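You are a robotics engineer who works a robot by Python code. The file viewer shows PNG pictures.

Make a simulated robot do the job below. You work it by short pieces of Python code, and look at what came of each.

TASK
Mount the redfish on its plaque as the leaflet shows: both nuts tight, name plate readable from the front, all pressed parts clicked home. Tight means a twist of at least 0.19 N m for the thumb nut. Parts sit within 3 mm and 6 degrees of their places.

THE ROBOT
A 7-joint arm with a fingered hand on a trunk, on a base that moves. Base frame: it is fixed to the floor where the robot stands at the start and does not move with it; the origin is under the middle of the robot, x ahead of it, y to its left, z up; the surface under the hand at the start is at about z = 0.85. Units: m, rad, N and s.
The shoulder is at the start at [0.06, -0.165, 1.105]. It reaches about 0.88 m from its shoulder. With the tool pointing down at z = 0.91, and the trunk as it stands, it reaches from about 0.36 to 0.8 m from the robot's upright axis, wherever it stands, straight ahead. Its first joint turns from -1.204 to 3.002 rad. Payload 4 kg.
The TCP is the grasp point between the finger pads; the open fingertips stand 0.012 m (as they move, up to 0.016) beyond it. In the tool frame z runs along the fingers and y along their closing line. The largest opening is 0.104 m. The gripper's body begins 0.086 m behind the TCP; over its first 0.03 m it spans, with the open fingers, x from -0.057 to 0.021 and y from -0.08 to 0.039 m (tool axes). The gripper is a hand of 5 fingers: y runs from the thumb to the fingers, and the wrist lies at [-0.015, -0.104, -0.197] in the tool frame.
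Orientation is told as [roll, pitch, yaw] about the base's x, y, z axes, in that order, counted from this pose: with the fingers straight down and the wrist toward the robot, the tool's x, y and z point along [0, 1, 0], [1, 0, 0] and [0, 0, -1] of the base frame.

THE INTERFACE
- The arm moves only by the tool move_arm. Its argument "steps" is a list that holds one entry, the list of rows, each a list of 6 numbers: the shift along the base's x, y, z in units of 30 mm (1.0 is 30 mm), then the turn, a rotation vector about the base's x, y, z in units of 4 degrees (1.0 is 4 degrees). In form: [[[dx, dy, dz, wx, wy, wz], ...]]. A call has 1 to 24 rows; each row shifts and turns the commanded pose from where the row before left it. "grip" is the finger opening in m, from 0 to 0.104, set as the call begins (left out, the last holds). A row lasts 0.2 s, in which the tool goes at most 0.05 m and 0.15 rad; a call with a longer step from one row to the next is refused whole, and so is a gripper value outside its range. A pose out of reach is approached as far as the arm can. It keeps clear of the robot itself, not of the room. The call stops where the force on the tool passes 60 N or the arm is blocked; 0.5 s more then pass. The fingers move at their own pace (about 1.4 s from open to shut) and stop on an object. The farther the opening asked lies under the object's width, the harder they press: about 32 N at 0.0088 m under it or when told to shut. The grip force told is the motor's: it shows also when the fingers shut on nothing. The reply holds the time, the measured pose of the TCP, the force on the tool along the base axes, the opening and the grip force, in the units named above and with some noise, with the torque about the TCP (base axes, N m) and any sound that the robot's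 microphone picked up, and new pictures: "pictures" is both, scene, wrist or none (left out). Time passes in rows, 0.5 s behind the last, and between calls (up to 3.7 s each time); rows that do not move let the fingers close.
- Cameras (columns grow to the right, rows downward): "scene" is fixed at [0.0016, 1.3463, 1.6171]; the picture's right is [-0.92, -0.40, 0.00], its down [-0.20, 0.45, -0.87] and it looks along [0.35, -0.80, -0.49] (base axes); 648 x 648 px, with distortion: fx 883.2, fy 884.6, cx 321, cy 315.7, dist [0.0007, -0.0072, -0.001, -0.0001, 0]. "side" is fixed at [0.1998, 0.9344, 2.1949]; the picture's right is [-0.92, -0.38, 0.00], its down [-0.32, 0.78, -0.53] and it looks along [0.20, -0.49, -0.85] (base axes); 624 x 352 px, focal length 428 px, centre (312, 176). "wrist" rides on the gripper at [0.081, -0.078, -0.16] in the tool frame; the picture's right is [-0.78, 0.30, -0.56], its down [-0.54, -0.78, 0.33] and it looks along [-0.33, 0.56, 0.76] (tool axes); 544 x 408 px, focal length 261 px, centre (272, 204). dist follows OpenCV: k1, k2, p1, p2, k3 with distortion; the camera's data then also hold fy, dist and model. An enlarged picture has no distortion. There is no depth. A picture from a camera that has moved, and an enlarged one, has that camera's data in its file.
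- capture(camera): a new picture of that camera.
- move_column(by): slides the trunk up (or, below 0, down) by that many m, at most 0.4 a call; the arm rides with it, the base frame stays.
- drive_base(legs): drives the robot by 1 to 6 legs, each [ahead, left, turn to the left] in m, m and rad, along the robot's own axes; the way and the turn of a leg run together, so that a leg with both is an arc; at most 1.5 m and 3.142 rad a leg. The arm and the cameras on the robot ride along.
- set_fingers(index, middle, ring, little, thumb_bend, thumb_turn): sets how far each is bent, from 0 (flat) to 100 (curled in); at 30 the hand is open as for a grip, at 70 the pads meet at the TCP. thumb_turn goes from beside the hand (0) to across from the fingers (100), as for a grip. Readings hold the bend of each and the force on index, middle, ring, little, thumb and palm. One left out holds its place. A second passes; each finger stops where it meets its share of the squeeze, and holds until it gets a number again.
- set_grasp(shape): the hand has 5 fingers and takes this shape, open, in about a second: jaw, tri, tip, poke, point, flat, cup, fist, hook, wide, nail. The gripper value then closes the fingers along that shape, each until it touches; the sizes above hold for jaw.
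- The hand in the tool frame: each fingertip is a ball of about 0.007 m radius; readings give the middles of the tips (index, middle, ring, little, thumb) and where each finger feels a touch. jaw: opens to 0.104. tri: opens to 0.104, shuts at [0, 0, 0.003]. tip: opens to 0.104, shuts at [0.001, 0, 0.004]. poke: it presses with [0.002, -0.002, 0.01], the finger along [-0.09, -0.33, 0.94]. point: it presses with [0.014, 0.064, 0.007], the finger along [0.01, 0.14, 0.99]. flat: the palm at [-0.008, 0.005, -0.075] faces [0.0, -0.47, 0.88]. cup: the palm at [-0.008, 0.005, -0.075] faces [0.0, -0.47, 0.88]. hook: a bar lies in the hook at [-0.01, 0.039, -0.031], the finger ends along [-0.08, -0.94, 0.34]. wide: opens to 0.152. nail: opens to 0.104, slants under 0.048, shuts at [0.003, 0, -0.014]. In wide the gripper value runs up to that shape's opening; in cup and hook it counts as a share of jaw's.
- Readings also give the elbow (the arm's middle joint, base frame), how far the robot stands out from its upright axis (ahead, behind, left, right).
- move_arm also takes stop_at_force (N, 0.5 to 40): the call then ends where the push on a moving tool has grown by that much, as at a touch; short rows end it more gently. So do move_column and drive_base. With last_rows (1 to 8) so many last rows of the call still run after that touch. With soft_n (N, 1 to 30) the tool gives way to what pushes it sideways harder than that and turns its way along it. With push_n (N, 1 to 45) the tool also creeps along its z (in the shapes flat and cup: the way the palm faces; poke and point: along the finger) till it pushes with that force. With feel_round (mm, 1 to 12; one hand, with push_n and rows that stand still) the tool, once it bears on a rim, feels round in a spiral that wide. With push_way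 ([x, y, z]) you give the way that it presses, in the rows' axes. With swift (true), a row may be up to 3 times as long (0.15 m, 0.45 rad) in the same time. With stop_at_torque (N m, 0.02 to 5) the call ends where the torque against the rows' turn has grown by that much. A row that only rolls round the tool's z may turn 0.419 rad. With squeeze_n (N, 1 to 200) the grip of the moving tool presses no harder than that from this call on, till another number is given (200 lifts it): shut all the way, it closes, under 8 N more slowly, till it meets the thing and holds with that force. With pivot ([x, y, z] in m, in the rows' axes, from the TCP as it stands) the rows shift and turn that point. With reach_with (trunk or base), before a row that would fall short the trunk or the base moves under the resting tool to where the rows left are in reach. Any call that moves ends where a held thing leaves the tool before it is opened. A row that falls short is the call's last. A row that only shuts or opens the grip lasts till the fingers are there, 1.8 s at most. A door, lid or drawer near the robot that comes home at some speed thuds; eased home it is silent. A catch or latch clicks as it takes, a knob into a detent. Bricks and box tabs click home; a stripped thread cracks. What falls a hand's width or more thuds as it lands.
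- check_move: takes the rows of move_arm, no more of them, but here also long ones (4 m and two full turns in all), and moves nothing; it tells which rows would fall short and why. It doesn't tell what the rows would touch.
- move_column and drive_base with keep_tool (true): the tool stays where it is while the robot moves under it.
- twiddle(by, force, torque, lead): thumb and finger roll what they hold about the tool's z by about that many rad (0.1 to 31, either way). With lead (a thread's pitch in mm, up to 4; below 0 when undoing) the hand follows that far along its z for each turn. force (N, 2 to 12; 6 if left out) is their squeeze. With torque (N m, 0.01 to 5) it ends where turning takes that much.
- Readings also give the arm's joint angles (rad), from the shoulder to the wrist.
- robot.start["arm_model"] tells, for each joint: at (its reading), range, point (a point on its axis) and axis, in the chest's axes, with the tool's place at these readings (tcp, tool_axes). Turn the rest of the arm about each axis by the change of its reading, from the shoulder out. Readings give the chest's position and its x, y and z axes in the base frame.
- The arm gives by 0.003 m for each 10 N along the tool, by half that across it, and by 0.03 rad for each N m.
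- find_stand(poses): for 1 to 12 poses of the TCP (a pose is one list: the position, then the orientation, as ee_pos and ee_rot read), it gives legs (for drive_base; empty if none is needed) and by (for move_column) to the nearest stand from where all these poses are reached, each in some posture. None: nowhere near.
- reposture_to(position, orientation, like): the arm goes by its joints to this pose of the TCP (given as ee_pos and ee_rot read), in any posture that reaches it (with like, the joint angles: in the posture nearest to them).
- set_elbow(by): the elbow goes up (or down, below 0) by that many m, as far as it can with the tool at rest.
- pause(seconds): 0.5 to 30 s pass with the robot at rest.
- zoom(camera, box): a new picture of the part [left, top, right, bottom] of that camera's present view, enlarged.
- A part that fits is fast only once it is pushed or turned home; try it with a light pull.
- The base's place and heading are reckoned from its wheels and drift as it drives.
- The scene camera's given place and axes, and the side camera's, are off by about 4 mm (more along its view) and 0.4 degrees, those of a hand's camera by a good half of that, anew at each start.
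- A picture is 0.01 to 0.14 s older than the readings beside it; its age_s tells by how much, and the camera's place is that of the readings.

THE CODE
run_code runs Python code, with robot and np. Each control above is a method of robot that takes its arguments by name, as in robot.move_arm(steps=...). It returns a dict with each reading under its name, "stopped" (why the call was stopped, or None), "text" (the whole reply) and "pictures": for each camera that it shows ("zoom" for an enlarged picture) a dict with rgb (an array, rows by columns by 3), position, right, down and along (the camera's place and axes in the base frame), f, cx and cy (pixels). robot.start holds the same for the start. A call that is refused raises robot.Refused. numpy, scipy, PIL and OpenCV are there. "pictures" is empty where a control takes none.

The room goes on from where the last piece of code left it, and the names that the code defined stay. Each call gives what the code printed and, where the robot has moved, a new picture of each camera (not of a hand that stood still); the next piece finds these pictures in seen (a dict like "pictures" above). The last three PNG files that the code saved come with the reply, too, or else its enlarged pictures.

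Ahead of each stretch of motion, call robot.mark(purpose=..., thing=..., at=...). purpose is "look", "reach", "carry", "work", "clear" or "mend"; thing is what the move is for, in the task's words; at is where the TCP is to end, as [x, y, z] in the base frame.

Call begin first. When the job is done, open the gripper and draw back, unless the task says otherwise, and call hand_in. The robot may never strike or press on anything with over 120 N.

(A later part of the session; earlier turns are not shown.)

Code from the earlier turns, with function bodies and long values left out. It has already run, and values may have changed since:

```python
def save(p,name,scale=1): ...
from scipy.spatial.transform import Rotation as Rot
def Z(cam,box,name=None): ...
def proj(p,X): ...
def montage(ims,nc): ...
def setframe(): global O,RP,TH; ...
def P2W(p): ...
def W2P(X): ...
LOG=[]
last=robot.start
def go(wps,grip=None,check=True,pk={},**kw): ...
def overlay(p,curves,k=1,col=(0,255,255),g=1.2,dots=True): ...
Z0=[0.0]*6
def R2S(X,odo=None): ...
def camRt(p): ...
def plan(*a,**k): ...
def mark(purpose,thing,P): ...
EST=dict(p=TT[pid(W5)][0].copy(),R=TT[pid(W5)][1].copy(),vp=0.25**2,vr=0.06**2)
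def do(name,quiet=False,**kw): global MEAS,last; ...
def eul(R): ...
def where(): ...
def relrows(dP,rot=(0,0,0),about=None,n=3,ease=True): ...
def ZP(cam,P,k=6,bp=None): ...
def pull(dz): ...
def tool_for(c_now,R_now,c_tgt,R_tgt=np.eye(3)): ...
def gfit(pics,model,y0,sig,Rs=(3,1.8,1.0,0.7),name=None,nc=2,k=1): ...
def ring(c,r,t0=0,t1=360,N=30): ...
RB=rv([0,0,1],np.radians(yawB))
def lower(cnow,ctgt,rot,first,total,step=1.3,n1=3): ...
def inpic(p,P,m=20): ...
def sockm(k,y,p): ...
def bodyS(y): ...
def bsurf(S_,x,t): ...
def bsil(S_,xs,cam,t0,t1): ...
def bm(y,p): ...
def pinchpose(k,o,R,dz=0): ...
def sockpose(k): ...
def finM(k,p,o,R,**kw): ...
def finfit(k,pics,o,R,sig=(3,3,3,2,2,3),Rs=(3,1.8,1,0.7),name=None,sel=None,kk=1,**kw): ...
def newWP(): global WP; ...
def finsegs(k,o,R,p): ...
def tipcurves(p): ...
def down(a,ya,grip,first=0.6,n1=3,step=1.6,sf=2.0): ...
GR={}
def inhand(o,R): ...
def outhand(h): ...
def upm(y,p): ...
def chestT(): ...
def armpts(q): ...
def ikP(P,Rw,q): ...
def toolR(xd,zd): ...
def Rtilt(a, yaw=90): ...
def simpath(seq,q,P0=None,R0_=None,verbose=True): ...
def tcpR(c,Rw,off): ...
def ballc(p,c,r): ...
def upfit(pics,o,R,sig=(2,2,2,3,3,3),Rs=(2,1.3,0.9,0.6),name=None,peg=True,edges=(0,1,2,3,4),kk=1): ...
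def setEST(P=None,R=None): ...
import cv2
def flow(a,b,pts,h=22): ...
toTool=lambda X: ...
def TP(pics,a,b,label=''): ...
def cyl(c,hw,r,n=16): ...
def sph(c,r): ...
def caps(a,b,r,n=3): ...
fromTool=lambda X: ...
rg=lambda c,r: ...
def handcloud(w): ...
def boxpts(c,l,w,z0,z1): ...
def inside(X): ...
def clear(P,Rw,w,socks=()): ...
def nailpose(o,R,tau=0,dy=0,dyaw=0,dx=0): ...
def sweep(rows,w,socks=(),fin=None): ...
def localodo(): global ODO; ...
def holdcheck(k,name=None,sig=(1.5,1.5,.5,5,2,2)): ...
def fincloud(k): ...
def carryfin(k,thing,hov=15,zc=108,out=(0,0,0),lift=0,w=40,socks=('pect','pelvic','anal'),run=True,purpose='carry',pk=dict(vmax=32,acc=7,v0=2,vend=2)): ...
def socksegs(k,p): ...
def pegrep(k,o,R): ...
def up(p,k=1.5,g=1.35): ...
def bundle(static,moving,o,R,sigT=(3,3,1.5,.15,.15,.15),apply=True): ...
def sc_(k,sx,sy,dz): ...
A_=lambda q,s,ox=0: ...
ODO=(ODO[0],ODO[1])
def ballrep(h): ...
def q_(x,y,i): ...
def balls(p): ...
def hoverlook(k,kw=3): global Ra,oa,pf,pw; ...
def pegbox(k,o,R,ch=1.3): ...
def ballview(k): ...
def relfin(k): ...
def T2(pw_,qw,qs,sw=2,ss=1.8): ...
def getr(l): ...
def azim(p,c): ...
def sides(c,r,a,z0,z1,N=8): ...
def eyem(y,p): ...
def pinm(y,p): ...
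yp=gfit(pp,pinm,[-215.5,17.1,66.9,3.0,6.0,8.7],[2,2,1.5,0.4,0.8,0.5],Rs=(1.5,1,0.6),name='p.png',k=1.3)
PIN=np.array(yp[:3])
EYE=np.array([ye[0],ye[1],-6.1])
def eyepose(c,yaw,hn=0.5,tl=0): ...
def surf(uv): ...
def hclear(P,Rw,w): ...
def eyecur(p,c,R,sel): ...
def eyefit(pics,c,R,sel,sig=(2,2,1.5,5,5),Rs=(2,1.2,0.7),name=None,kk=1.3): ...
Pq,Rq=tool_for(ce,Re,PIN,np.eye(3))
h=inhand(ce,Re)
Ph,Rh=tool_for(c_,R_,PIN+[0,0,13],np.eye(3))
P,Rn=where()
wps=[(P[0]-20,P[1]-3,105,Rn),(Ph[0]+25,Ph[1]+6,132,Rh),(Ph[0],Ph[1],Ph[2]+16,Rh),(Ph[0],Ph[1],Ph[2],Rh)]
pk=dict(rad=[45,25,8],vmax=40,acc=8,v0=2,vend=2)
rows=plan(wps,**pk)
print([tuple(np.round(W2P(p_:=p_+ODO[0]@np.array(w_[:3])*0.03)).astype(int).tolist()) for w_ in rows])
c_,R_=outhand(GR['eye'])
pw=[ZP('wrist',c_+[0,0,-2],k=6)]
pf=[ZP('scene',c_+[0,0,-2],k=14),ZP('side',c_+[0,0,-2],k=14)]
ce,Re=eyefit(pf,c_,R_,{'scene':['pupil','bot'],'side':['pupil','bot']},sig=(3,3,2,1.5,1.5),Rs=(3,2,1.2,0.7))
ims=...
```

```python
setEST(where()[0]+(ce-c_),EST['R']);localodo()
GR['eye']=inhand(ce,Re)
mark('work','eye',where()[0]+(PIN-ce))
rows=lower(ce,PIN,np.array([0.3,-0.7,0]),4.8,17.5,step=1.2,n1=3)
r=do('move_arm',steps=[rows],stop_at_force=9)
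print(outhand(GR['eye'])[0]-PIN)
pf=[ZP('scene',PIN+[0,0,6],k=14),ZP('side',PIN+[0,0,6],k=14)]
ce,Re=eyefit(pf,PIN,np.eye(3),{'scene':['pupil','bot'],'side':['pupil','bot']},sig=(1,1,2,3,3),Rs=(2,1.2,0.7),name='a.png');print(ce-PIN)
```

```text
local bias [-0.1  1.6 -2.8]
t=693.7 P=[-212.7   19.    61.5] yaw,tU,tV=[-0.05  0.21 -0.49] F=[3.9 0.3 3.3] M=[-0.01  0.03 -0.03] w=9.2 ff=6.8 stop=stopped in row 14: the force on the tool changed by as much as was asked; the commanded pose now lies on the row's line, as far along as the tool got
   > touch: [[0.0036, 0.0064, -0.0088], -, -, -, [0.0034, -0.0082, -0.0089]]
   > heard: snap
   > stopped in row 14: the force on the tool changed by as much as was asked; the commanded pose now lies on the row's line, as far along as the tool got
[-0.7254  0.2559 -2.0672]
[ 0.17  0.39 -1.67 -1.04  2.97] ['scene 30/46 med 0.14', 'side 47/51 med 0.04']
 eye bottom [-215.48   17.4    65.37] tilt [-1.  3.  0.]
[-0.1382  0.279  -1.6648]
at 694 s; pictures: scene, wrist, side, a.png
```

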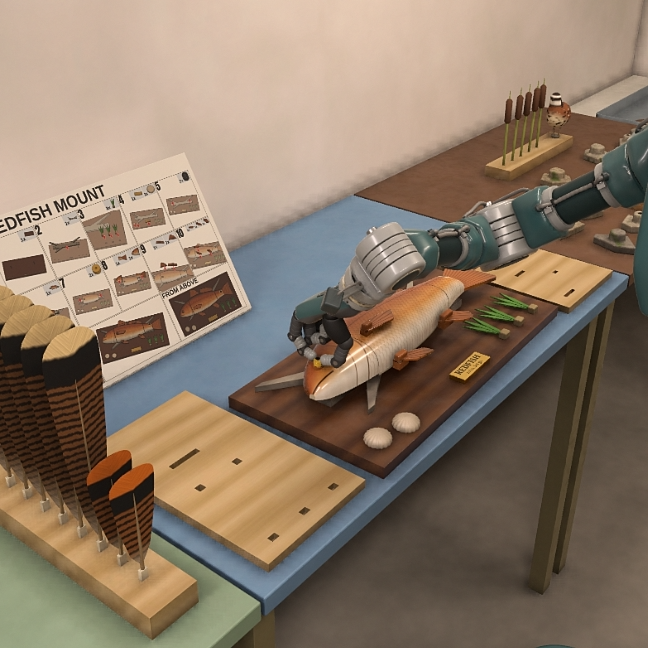

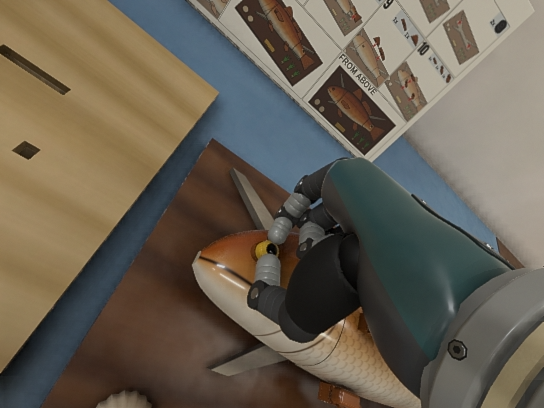

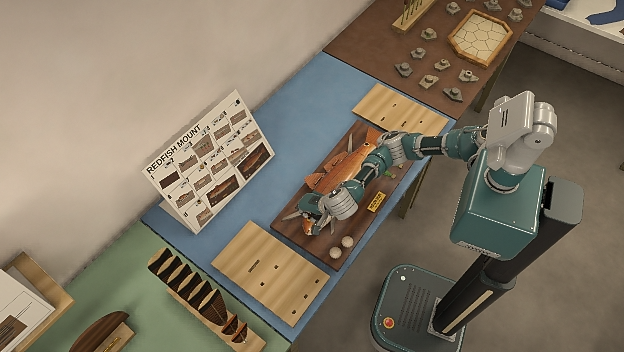

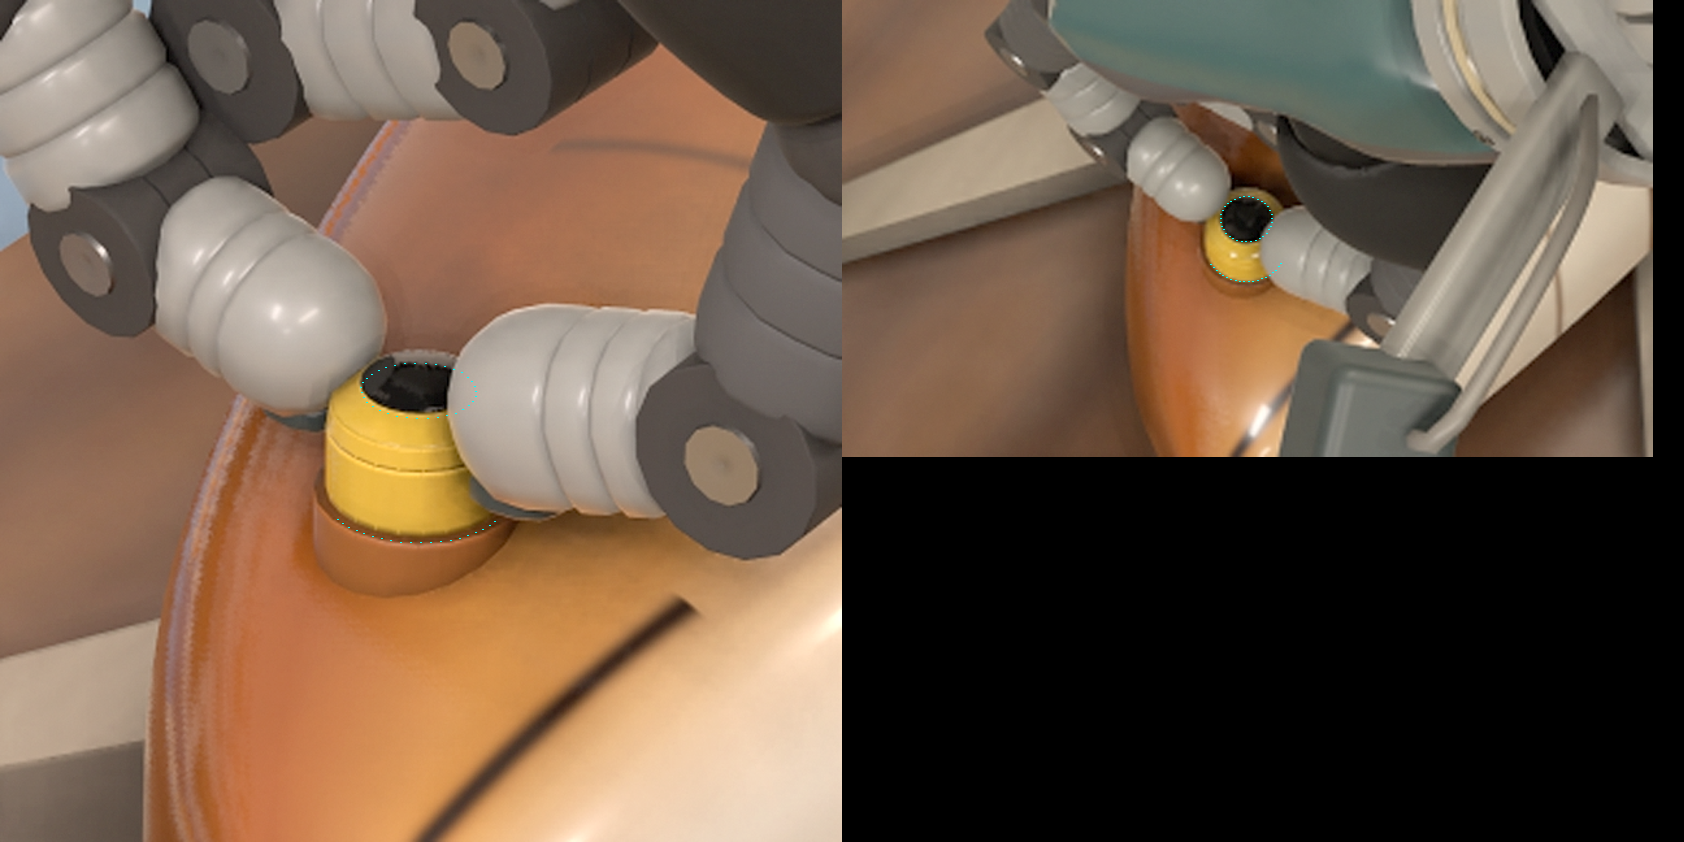

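```python
f=pull(4.2);print(f)
pf=[ZP('scene',PIN+[0,0,6],k=14),ZP('side',PIN+[0,0,6],k=14)]
ce,Re=eyefit(pf,PIN,np.eye(3),{'scene':['pupil','bot'],'side':['pupil','bot']},sig=(1,1,2,3,3),Rs=(1.2,0.7),name='a.png');print(ce-PIN)
```

```text
t=694.5 P=[-211.8   18.6   63.8] yaw,tU,tV=[-0.08  0.17 -0.62] F=[-0.2  3.9 -3.8] M=[-0.07 -0.02  0.  ] w=7.7 ff=6.2 stop=None
   > mean force: [2.95, -0.49, -4.28]
   > touch: [[0.0034, 0.0052, -0.0074], -, -, -, [0.0016, -0.008, -0.0069]]
-4.28
[-0.28 -0.04 -0.3  -0.4   0.8 ] ['scene 44/45 med 0.06', 'side 46/48 med 0.05']
 eye bottom [-215.7    17.04   66.73] tilt [-0.4  0.8  0. ]
[-0.3654 -0.0842 -0.2978]
at 695 s; pictures: scene, wrist, side, a.png
```

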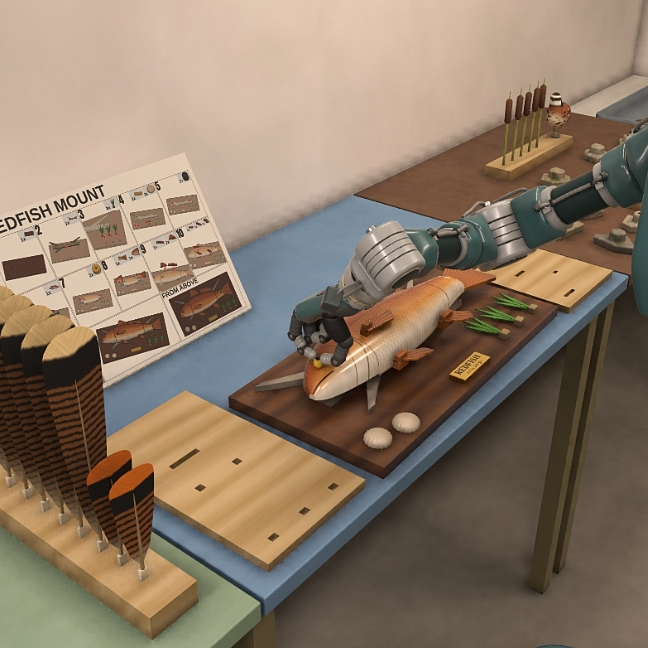

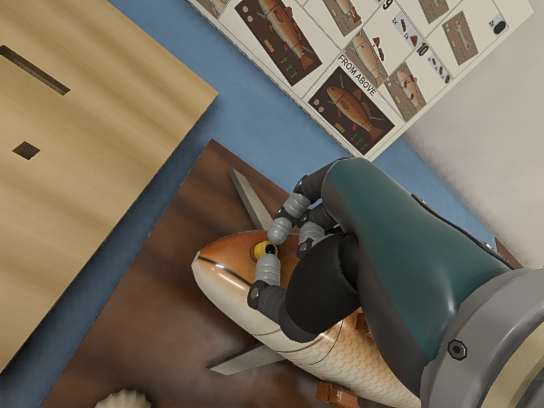

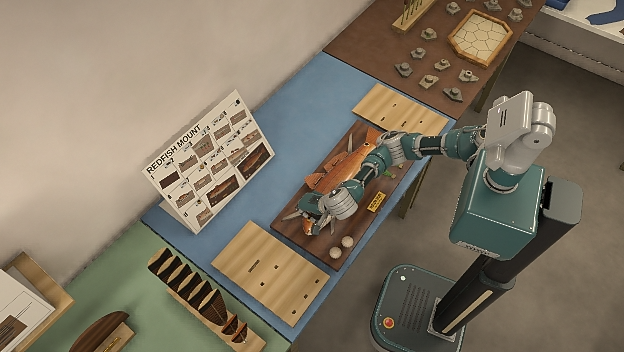

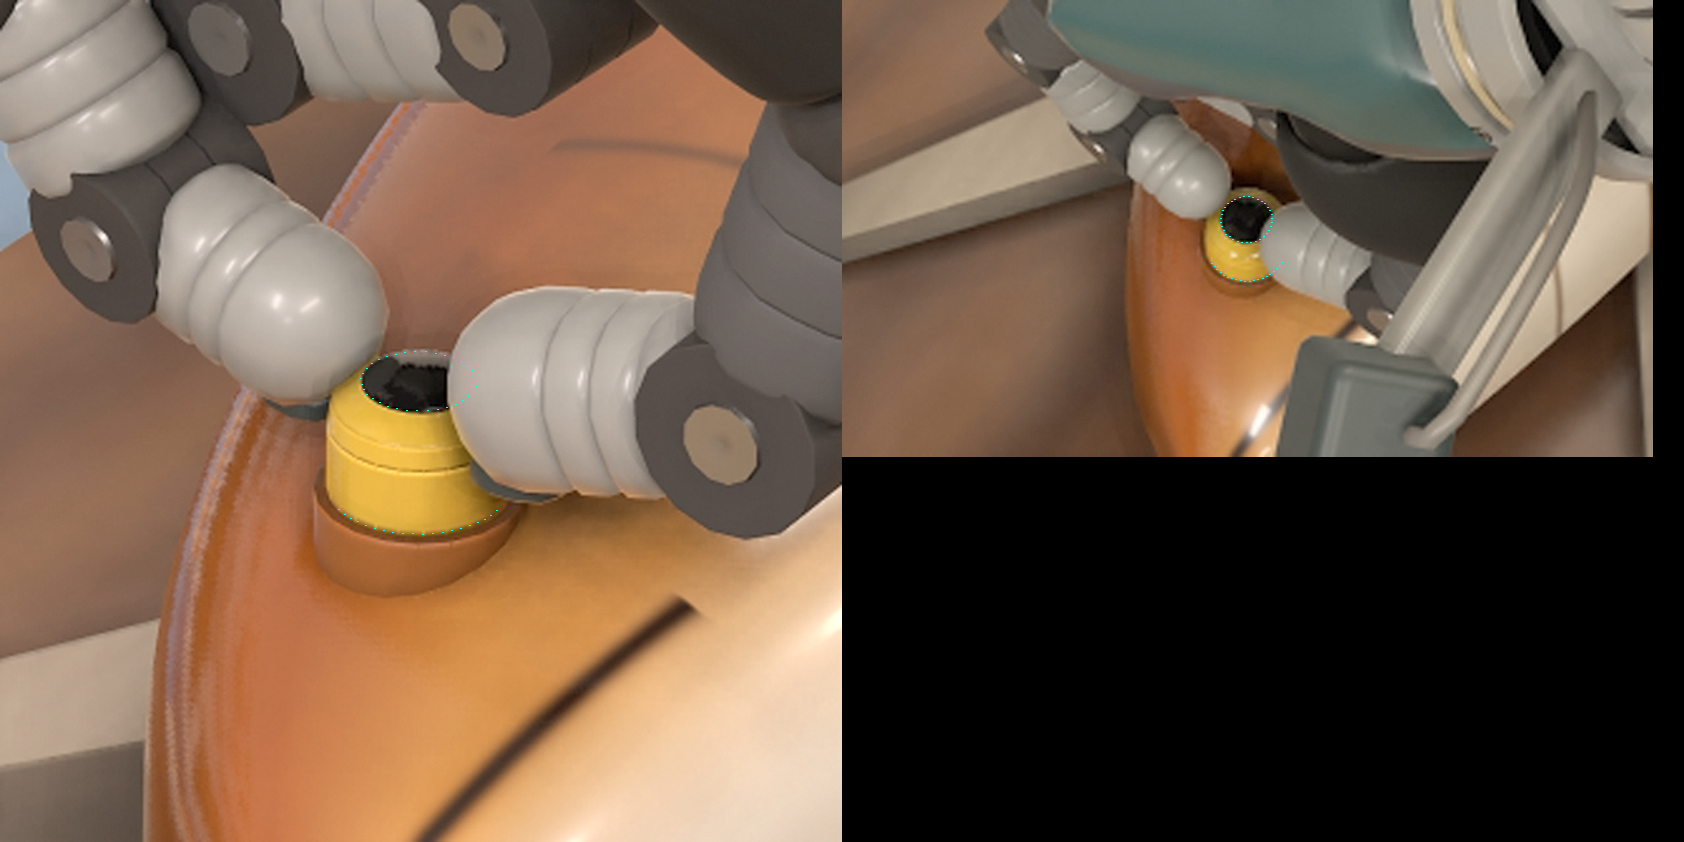

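```python
P,Rn=where();end=np.array([-150,-50,225.])
wps=[(P[0],P[1],P[2]+60,Rn),(*end,Rot.from_rotvec(RP@np.array([0,0,np.radians(20)])).as_matrix()@Rn)]
pk=dict(rad=[35],vmax=32,acc=8,v0=2,vend=2);rows=plan(wps,**pk);print(robot.check_move(steps=[rows])['text'][:200])
mark('clear','eye',end)
r=do('move_arm',steps=[[Z0]],grip=0.027)
r=go(wps,pk=pk,grip=0.048)
pf=[ZP('scene',PIN+[0,0,6],k=14),ZP('side',PIN+[0,0,6],k=14)]
ce,Re=eyefit(pf,PIN,np.eye(3),{'scene':['pupil','bot'],'side':['pupil','bot']},sig=(1,1,2,3,3),Rs=(1.2,0.7));print(ce-PIN)
a=Z('scene',[220,200,580,560]);save(cv2.resize(a['rgb'],None,fx=2,fy=2,interpolation=cv2.INTER_CUBIC),'a.png')
b=Z('side',[230,110,470,290]);save(cv2.resize(b['rgb'],None,fx=2,fy=2,interpolation=cv2.INTER_CUBIC),'b.png')
```

```text
every row is in reach
fingertips at the last pose, as now bent (base frame): [[0.376, 0.32, 1.112], [0.364, 0.306, 1.158], [0.364, 0.29, 1.164], [0.364, 0.278, 1.17], [0.352, 0.316, 1.114]]
t=696.9 P=[-211.5   18.    63.6] yaw,tU,tV=[-0.04  0.23 -0.58] F=[-0.3  0.2 -0.5] M=[-0.01 -0.02 -0.02] w=27.4 ff=0.0 stop=None
   > mean force: [0.64, 0.13, 0.13]
11 rows
t=699.5 P=[-151.1  -49.3  226.8] yaw,tU,tV=[19.93  0.28 -0.48] F=[ 0.2 -0.3 -0.7] M=[ 0.03 -0.02 -0.06] w=48.4 ff=0.1 stop=None
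[-0.27 -0.08 -0.22 -0.56  0.66] ['scene 56/56 med 0.06', 'side 56/56 med 0.04']
 eye bottom [-215.68   16.99   66.81] tilt [-0.6  0.7  0. ]
[-0.3432 -0.1373 -0.2224]
at 700 s; pictures: scene, wrist, side, a.png, b.png
```

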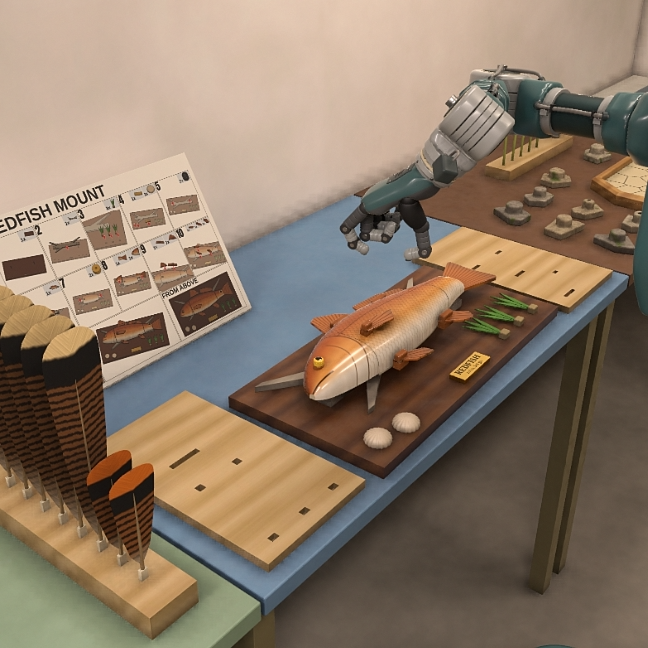

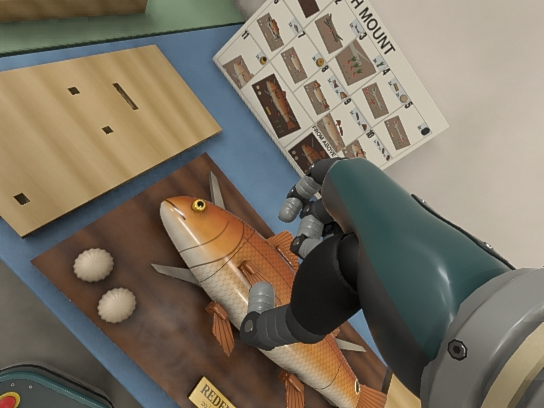

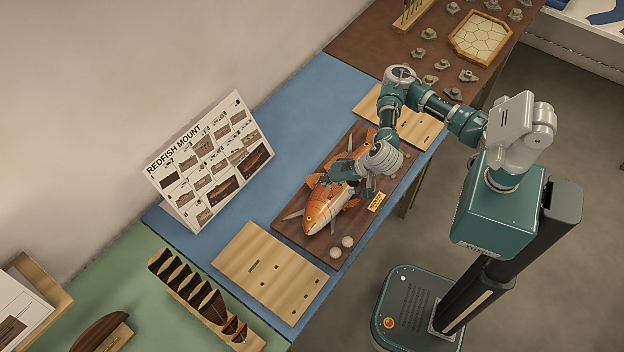

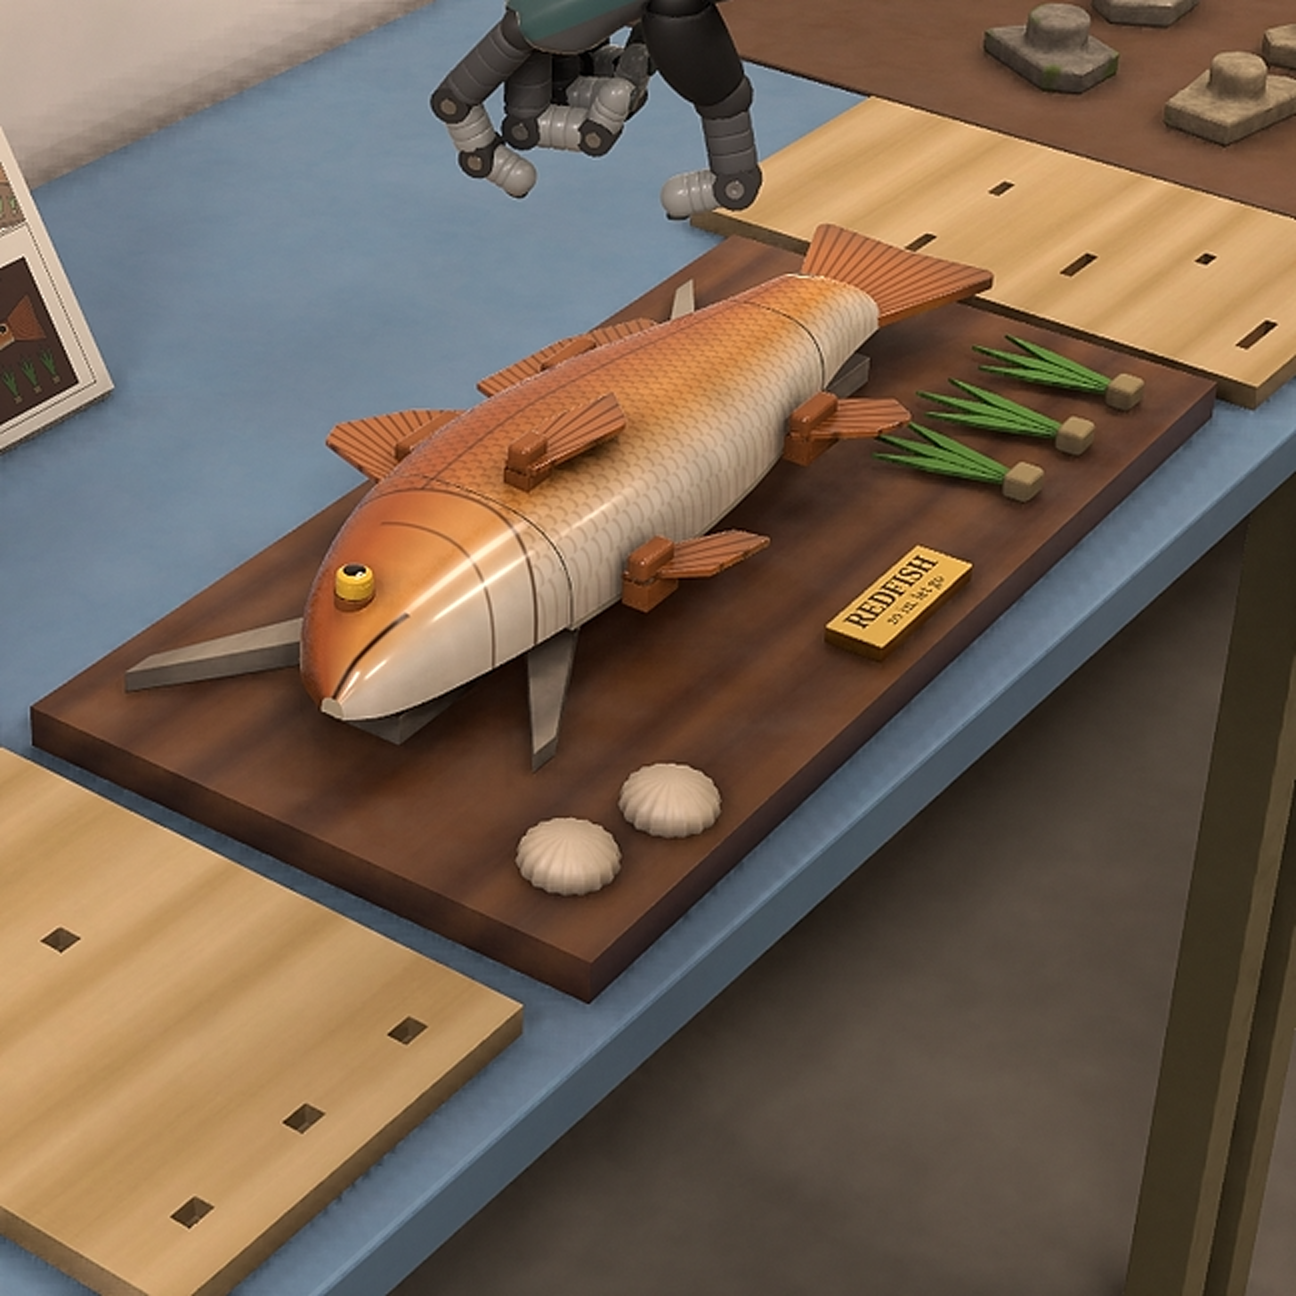

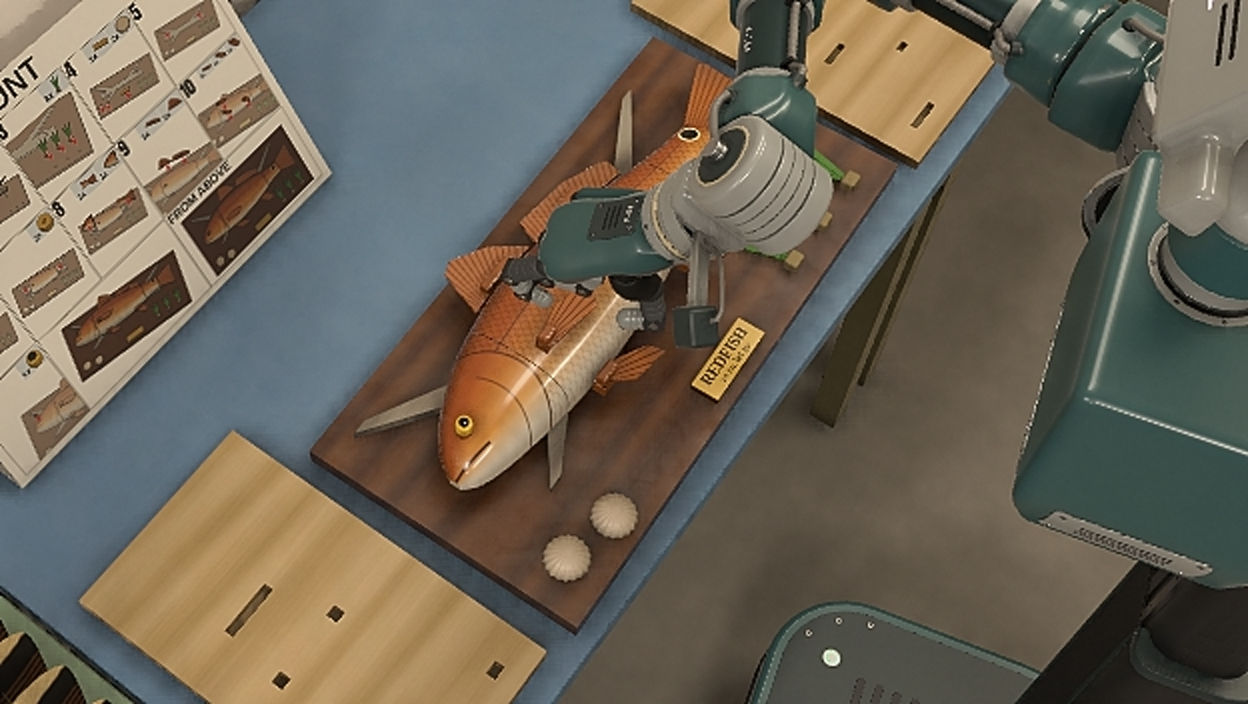

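```python
for l in LOG:
    x=getr(l)
    if x is not None:
        hs=[s for s in x['text'].split('\n') if s.startswith('heard')]
        if hs: print(round(x['t']),np.round(W2P(R2S(np.array(x['ee_pos'])))),hs)
for k,off in(('D1',[0,12,4]),('D2',[0,5,4]),('anal',[10,-10,4]),('pelvic',[15,-10,4]),('pect',[20,0,4])):
    p=[ZP('scene',sockpose(k)[0]+off,k=6)];print(k,end=' ');o1,R1=finfit(k,p,*sockpose(k),sig=(.5,.5,1.5,2,2,2),Rs=(1.5,0.8));print('   off',((o1-sockpose(k)[0])@RB).round(1))
s0=robot.start['pictures']['scene']['rgb'];s1=robot.capture(camera='scene')['pictures']['scene']['rgb']
d=np.abs(cv2.GaussianBlur(s0,(3,3),0).astype(int)-cv2.GaussianBlur(s1,(3,3),0)).max(2)
save(np.hstack([s0,s1,np.repeat(np.clip(d*3,0,255)[...,None],3,2).astype(np.uint8)]),'d.png')
newWP();pl=Z('wrist',[200,-0,460,195]);save(cv2.resize(overlay(pl,[],g=1.2),None,fx=2.2,fy=2.2,interpolation=cv2.INTER_CUBIC),'l.png')
pg=ZP('scene',np.array([140,-105,5.]),k=6);save(cv2.resize(overlay(pg,[],g=1.2),None,fx=1.5,fy=1.5),'g.png')
```

```text
53 [ 233. -110.   11.] ['heard: snap']
72 [ 177. -110.    9.] ['heard: snap']
87 [ 122. -110.   11.] ['heard: snap']
106 [   4. -114.   -9.] ['heard: snap']
123 [-186. -110.   -9.] ['heard: snap']
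138 [-240.  -97.   -9.] ['heard: snap']
503 [-179.   15.   41.] ['heard: snap']
520 [138.  22.  42.] ['heard: snap']
588 [-67.  95.  38.] ['heard: snap']
607 [32. 84. 35.] ['heard: snap']
626 [ 59. -30.  36.] ['heard: snap']
652 [-92. -38.  36.] ['heard: snap']
672 [-113.    7.   78.] ['heard: snap']
694 [-213.   18.   61.] ['heard: snap']
D1 [-0.06  0.33 -0.36  0.08 -0.84  0.01] ['scene 168/202 med 0.12']
 origin [-66.05  89.09  39.33] rot(u,v,z) [ 0.08 -0.84  0.66]
   off [ 0.1  0.3 -0.4]
D2 [-0.12  0.2   0.08  0.5  -0.51  0.51] ['scene 157/206 med 0.11']
 origin [33.98 81.4  39.78] rot(u,v,z) [ 0.5  -0.51  1.16]
   off [-0.   0.3  0.1]
anal [-0.08  0.24  0.22 -0.33  0.06  0.12] ['scene 129/142 med 0.10']
 origin [ 60.22 -36.41  39.91] rot(u,v,z) [-0.33  0.06  0.77]
   off [-0.1  0.2  0.2]
pelvic [-0.28  0.33  0.01  0.65 -1.13 -2.58] ['scene 123/140 med 0.09']
 origin [-91.7  -46.13  39.69] rot(u,v,z) [ 0.64 -1.13 -1.93]
   off [-0.1  0.4  0. ]
pect [-0.16  0.26  0.28 -0.11 -0.12  0.35] ['scene 123/140 med 0.07']
 origin [-112.31    4.43   83.87] rot(u,v,z) [-0.11 -0.12  1.  ]
   off [-0.1  0.2  0.3]
at 700 s; pictures: d.png, l.png, g.png
```

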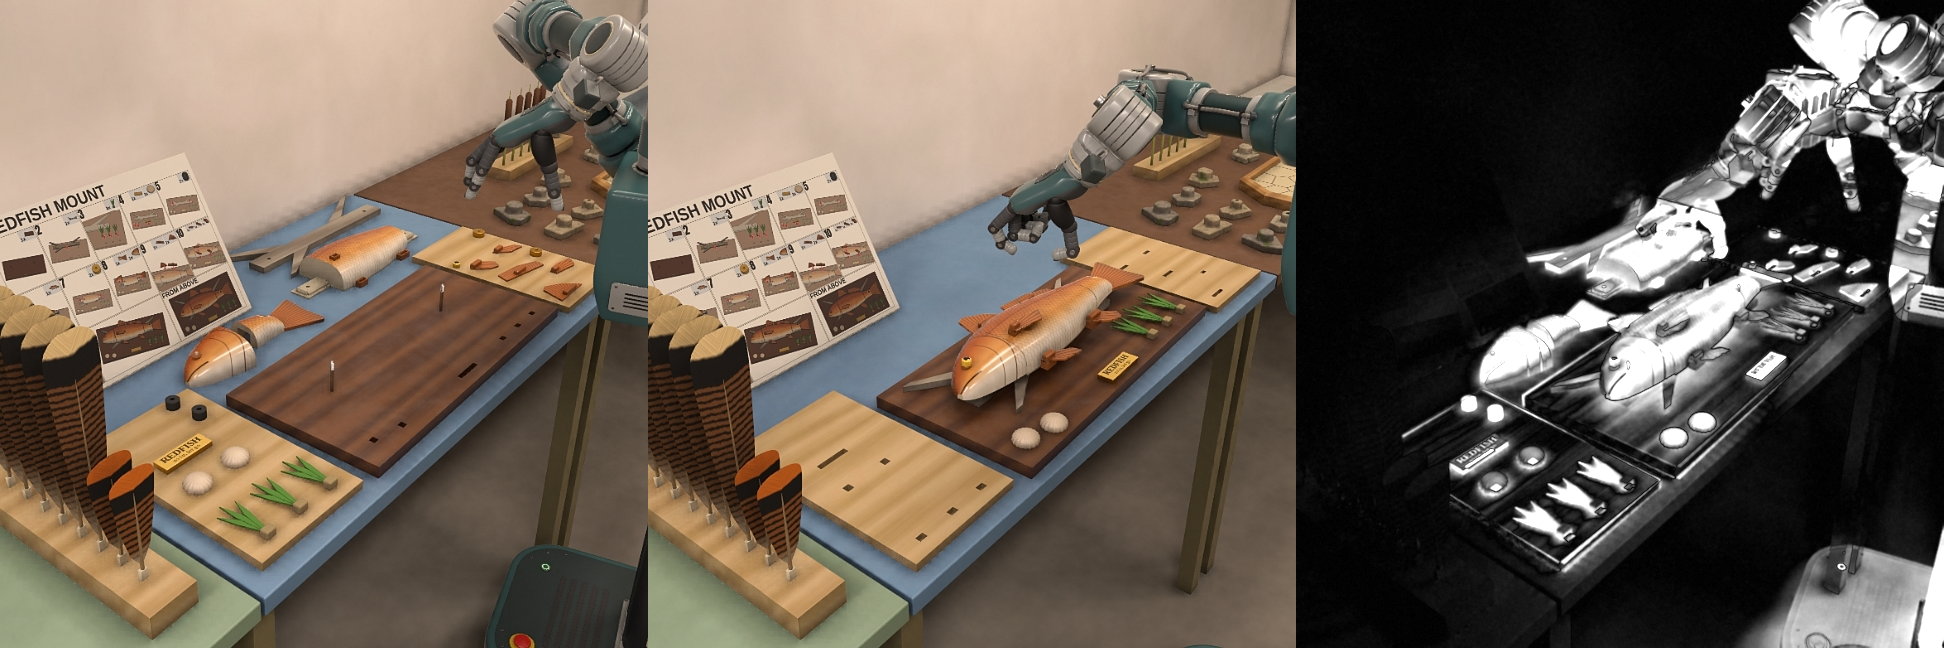

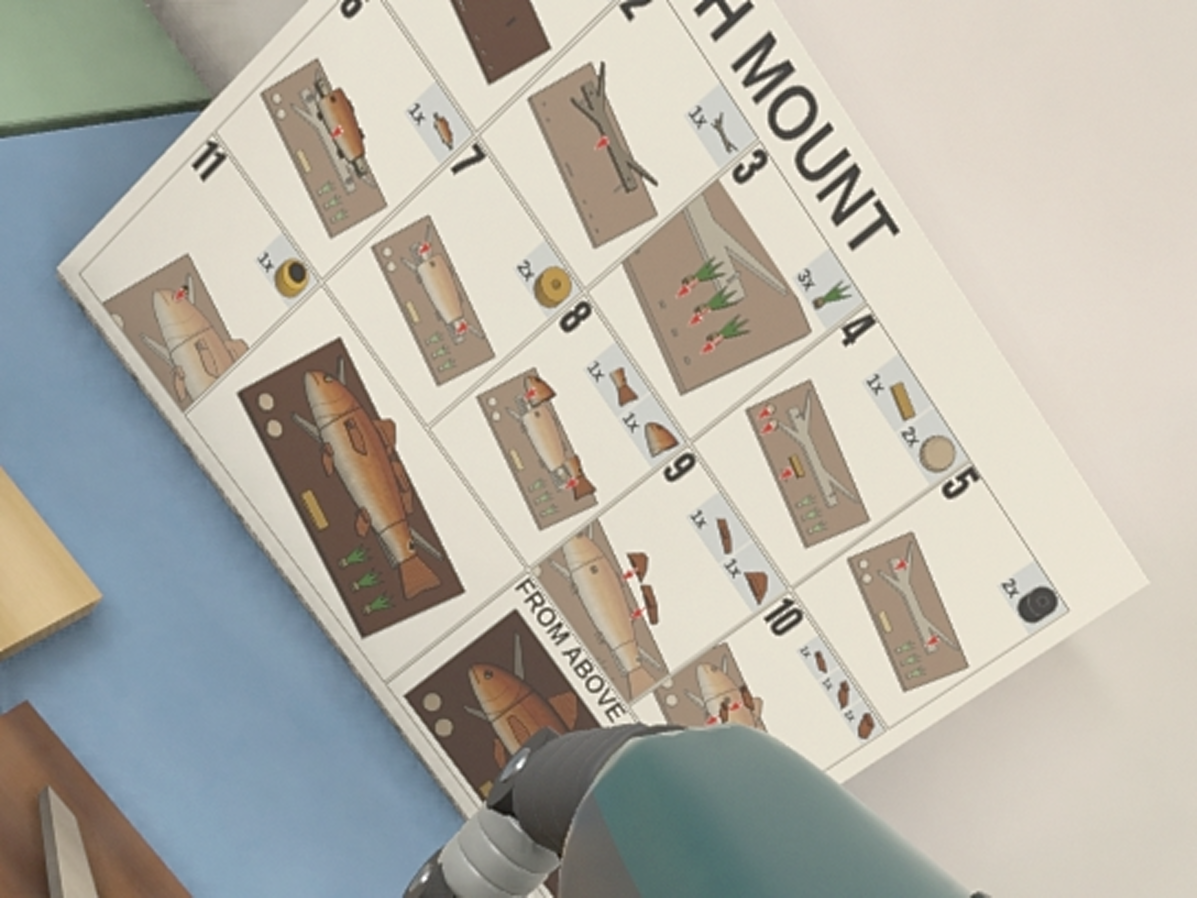

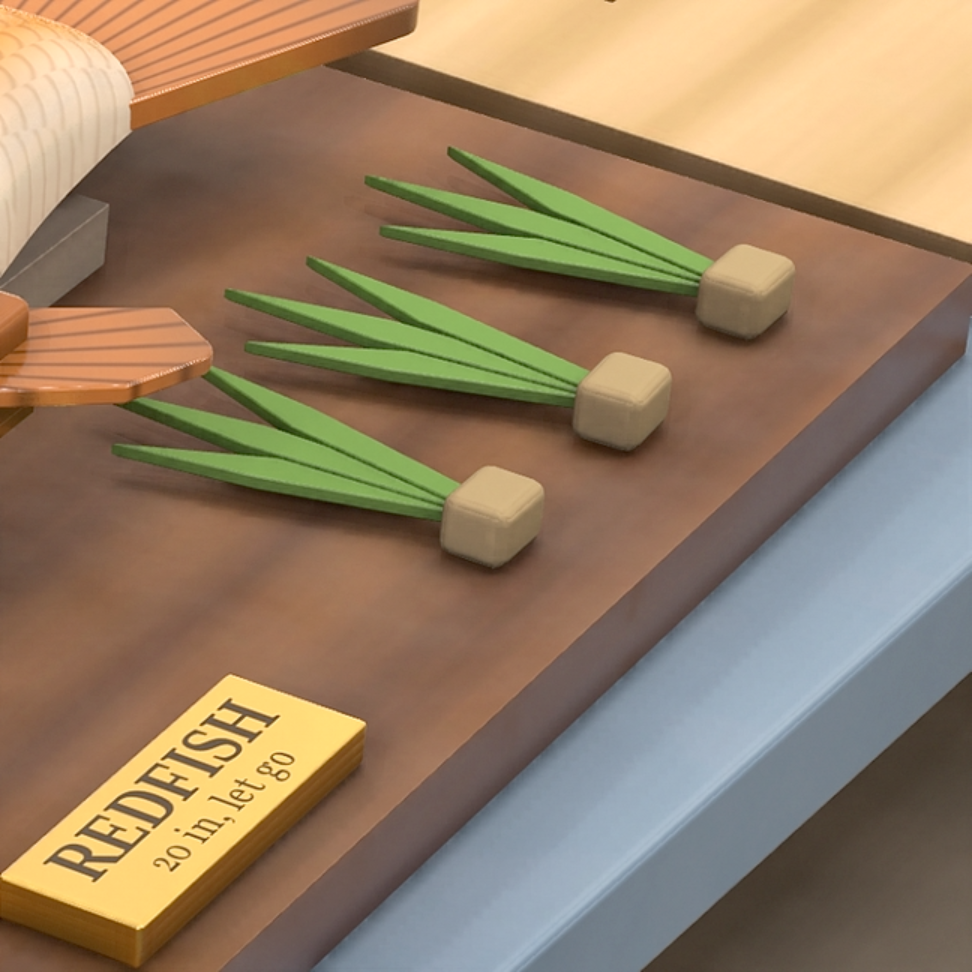

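Request:
hand_in()

```text
Handed in.
```

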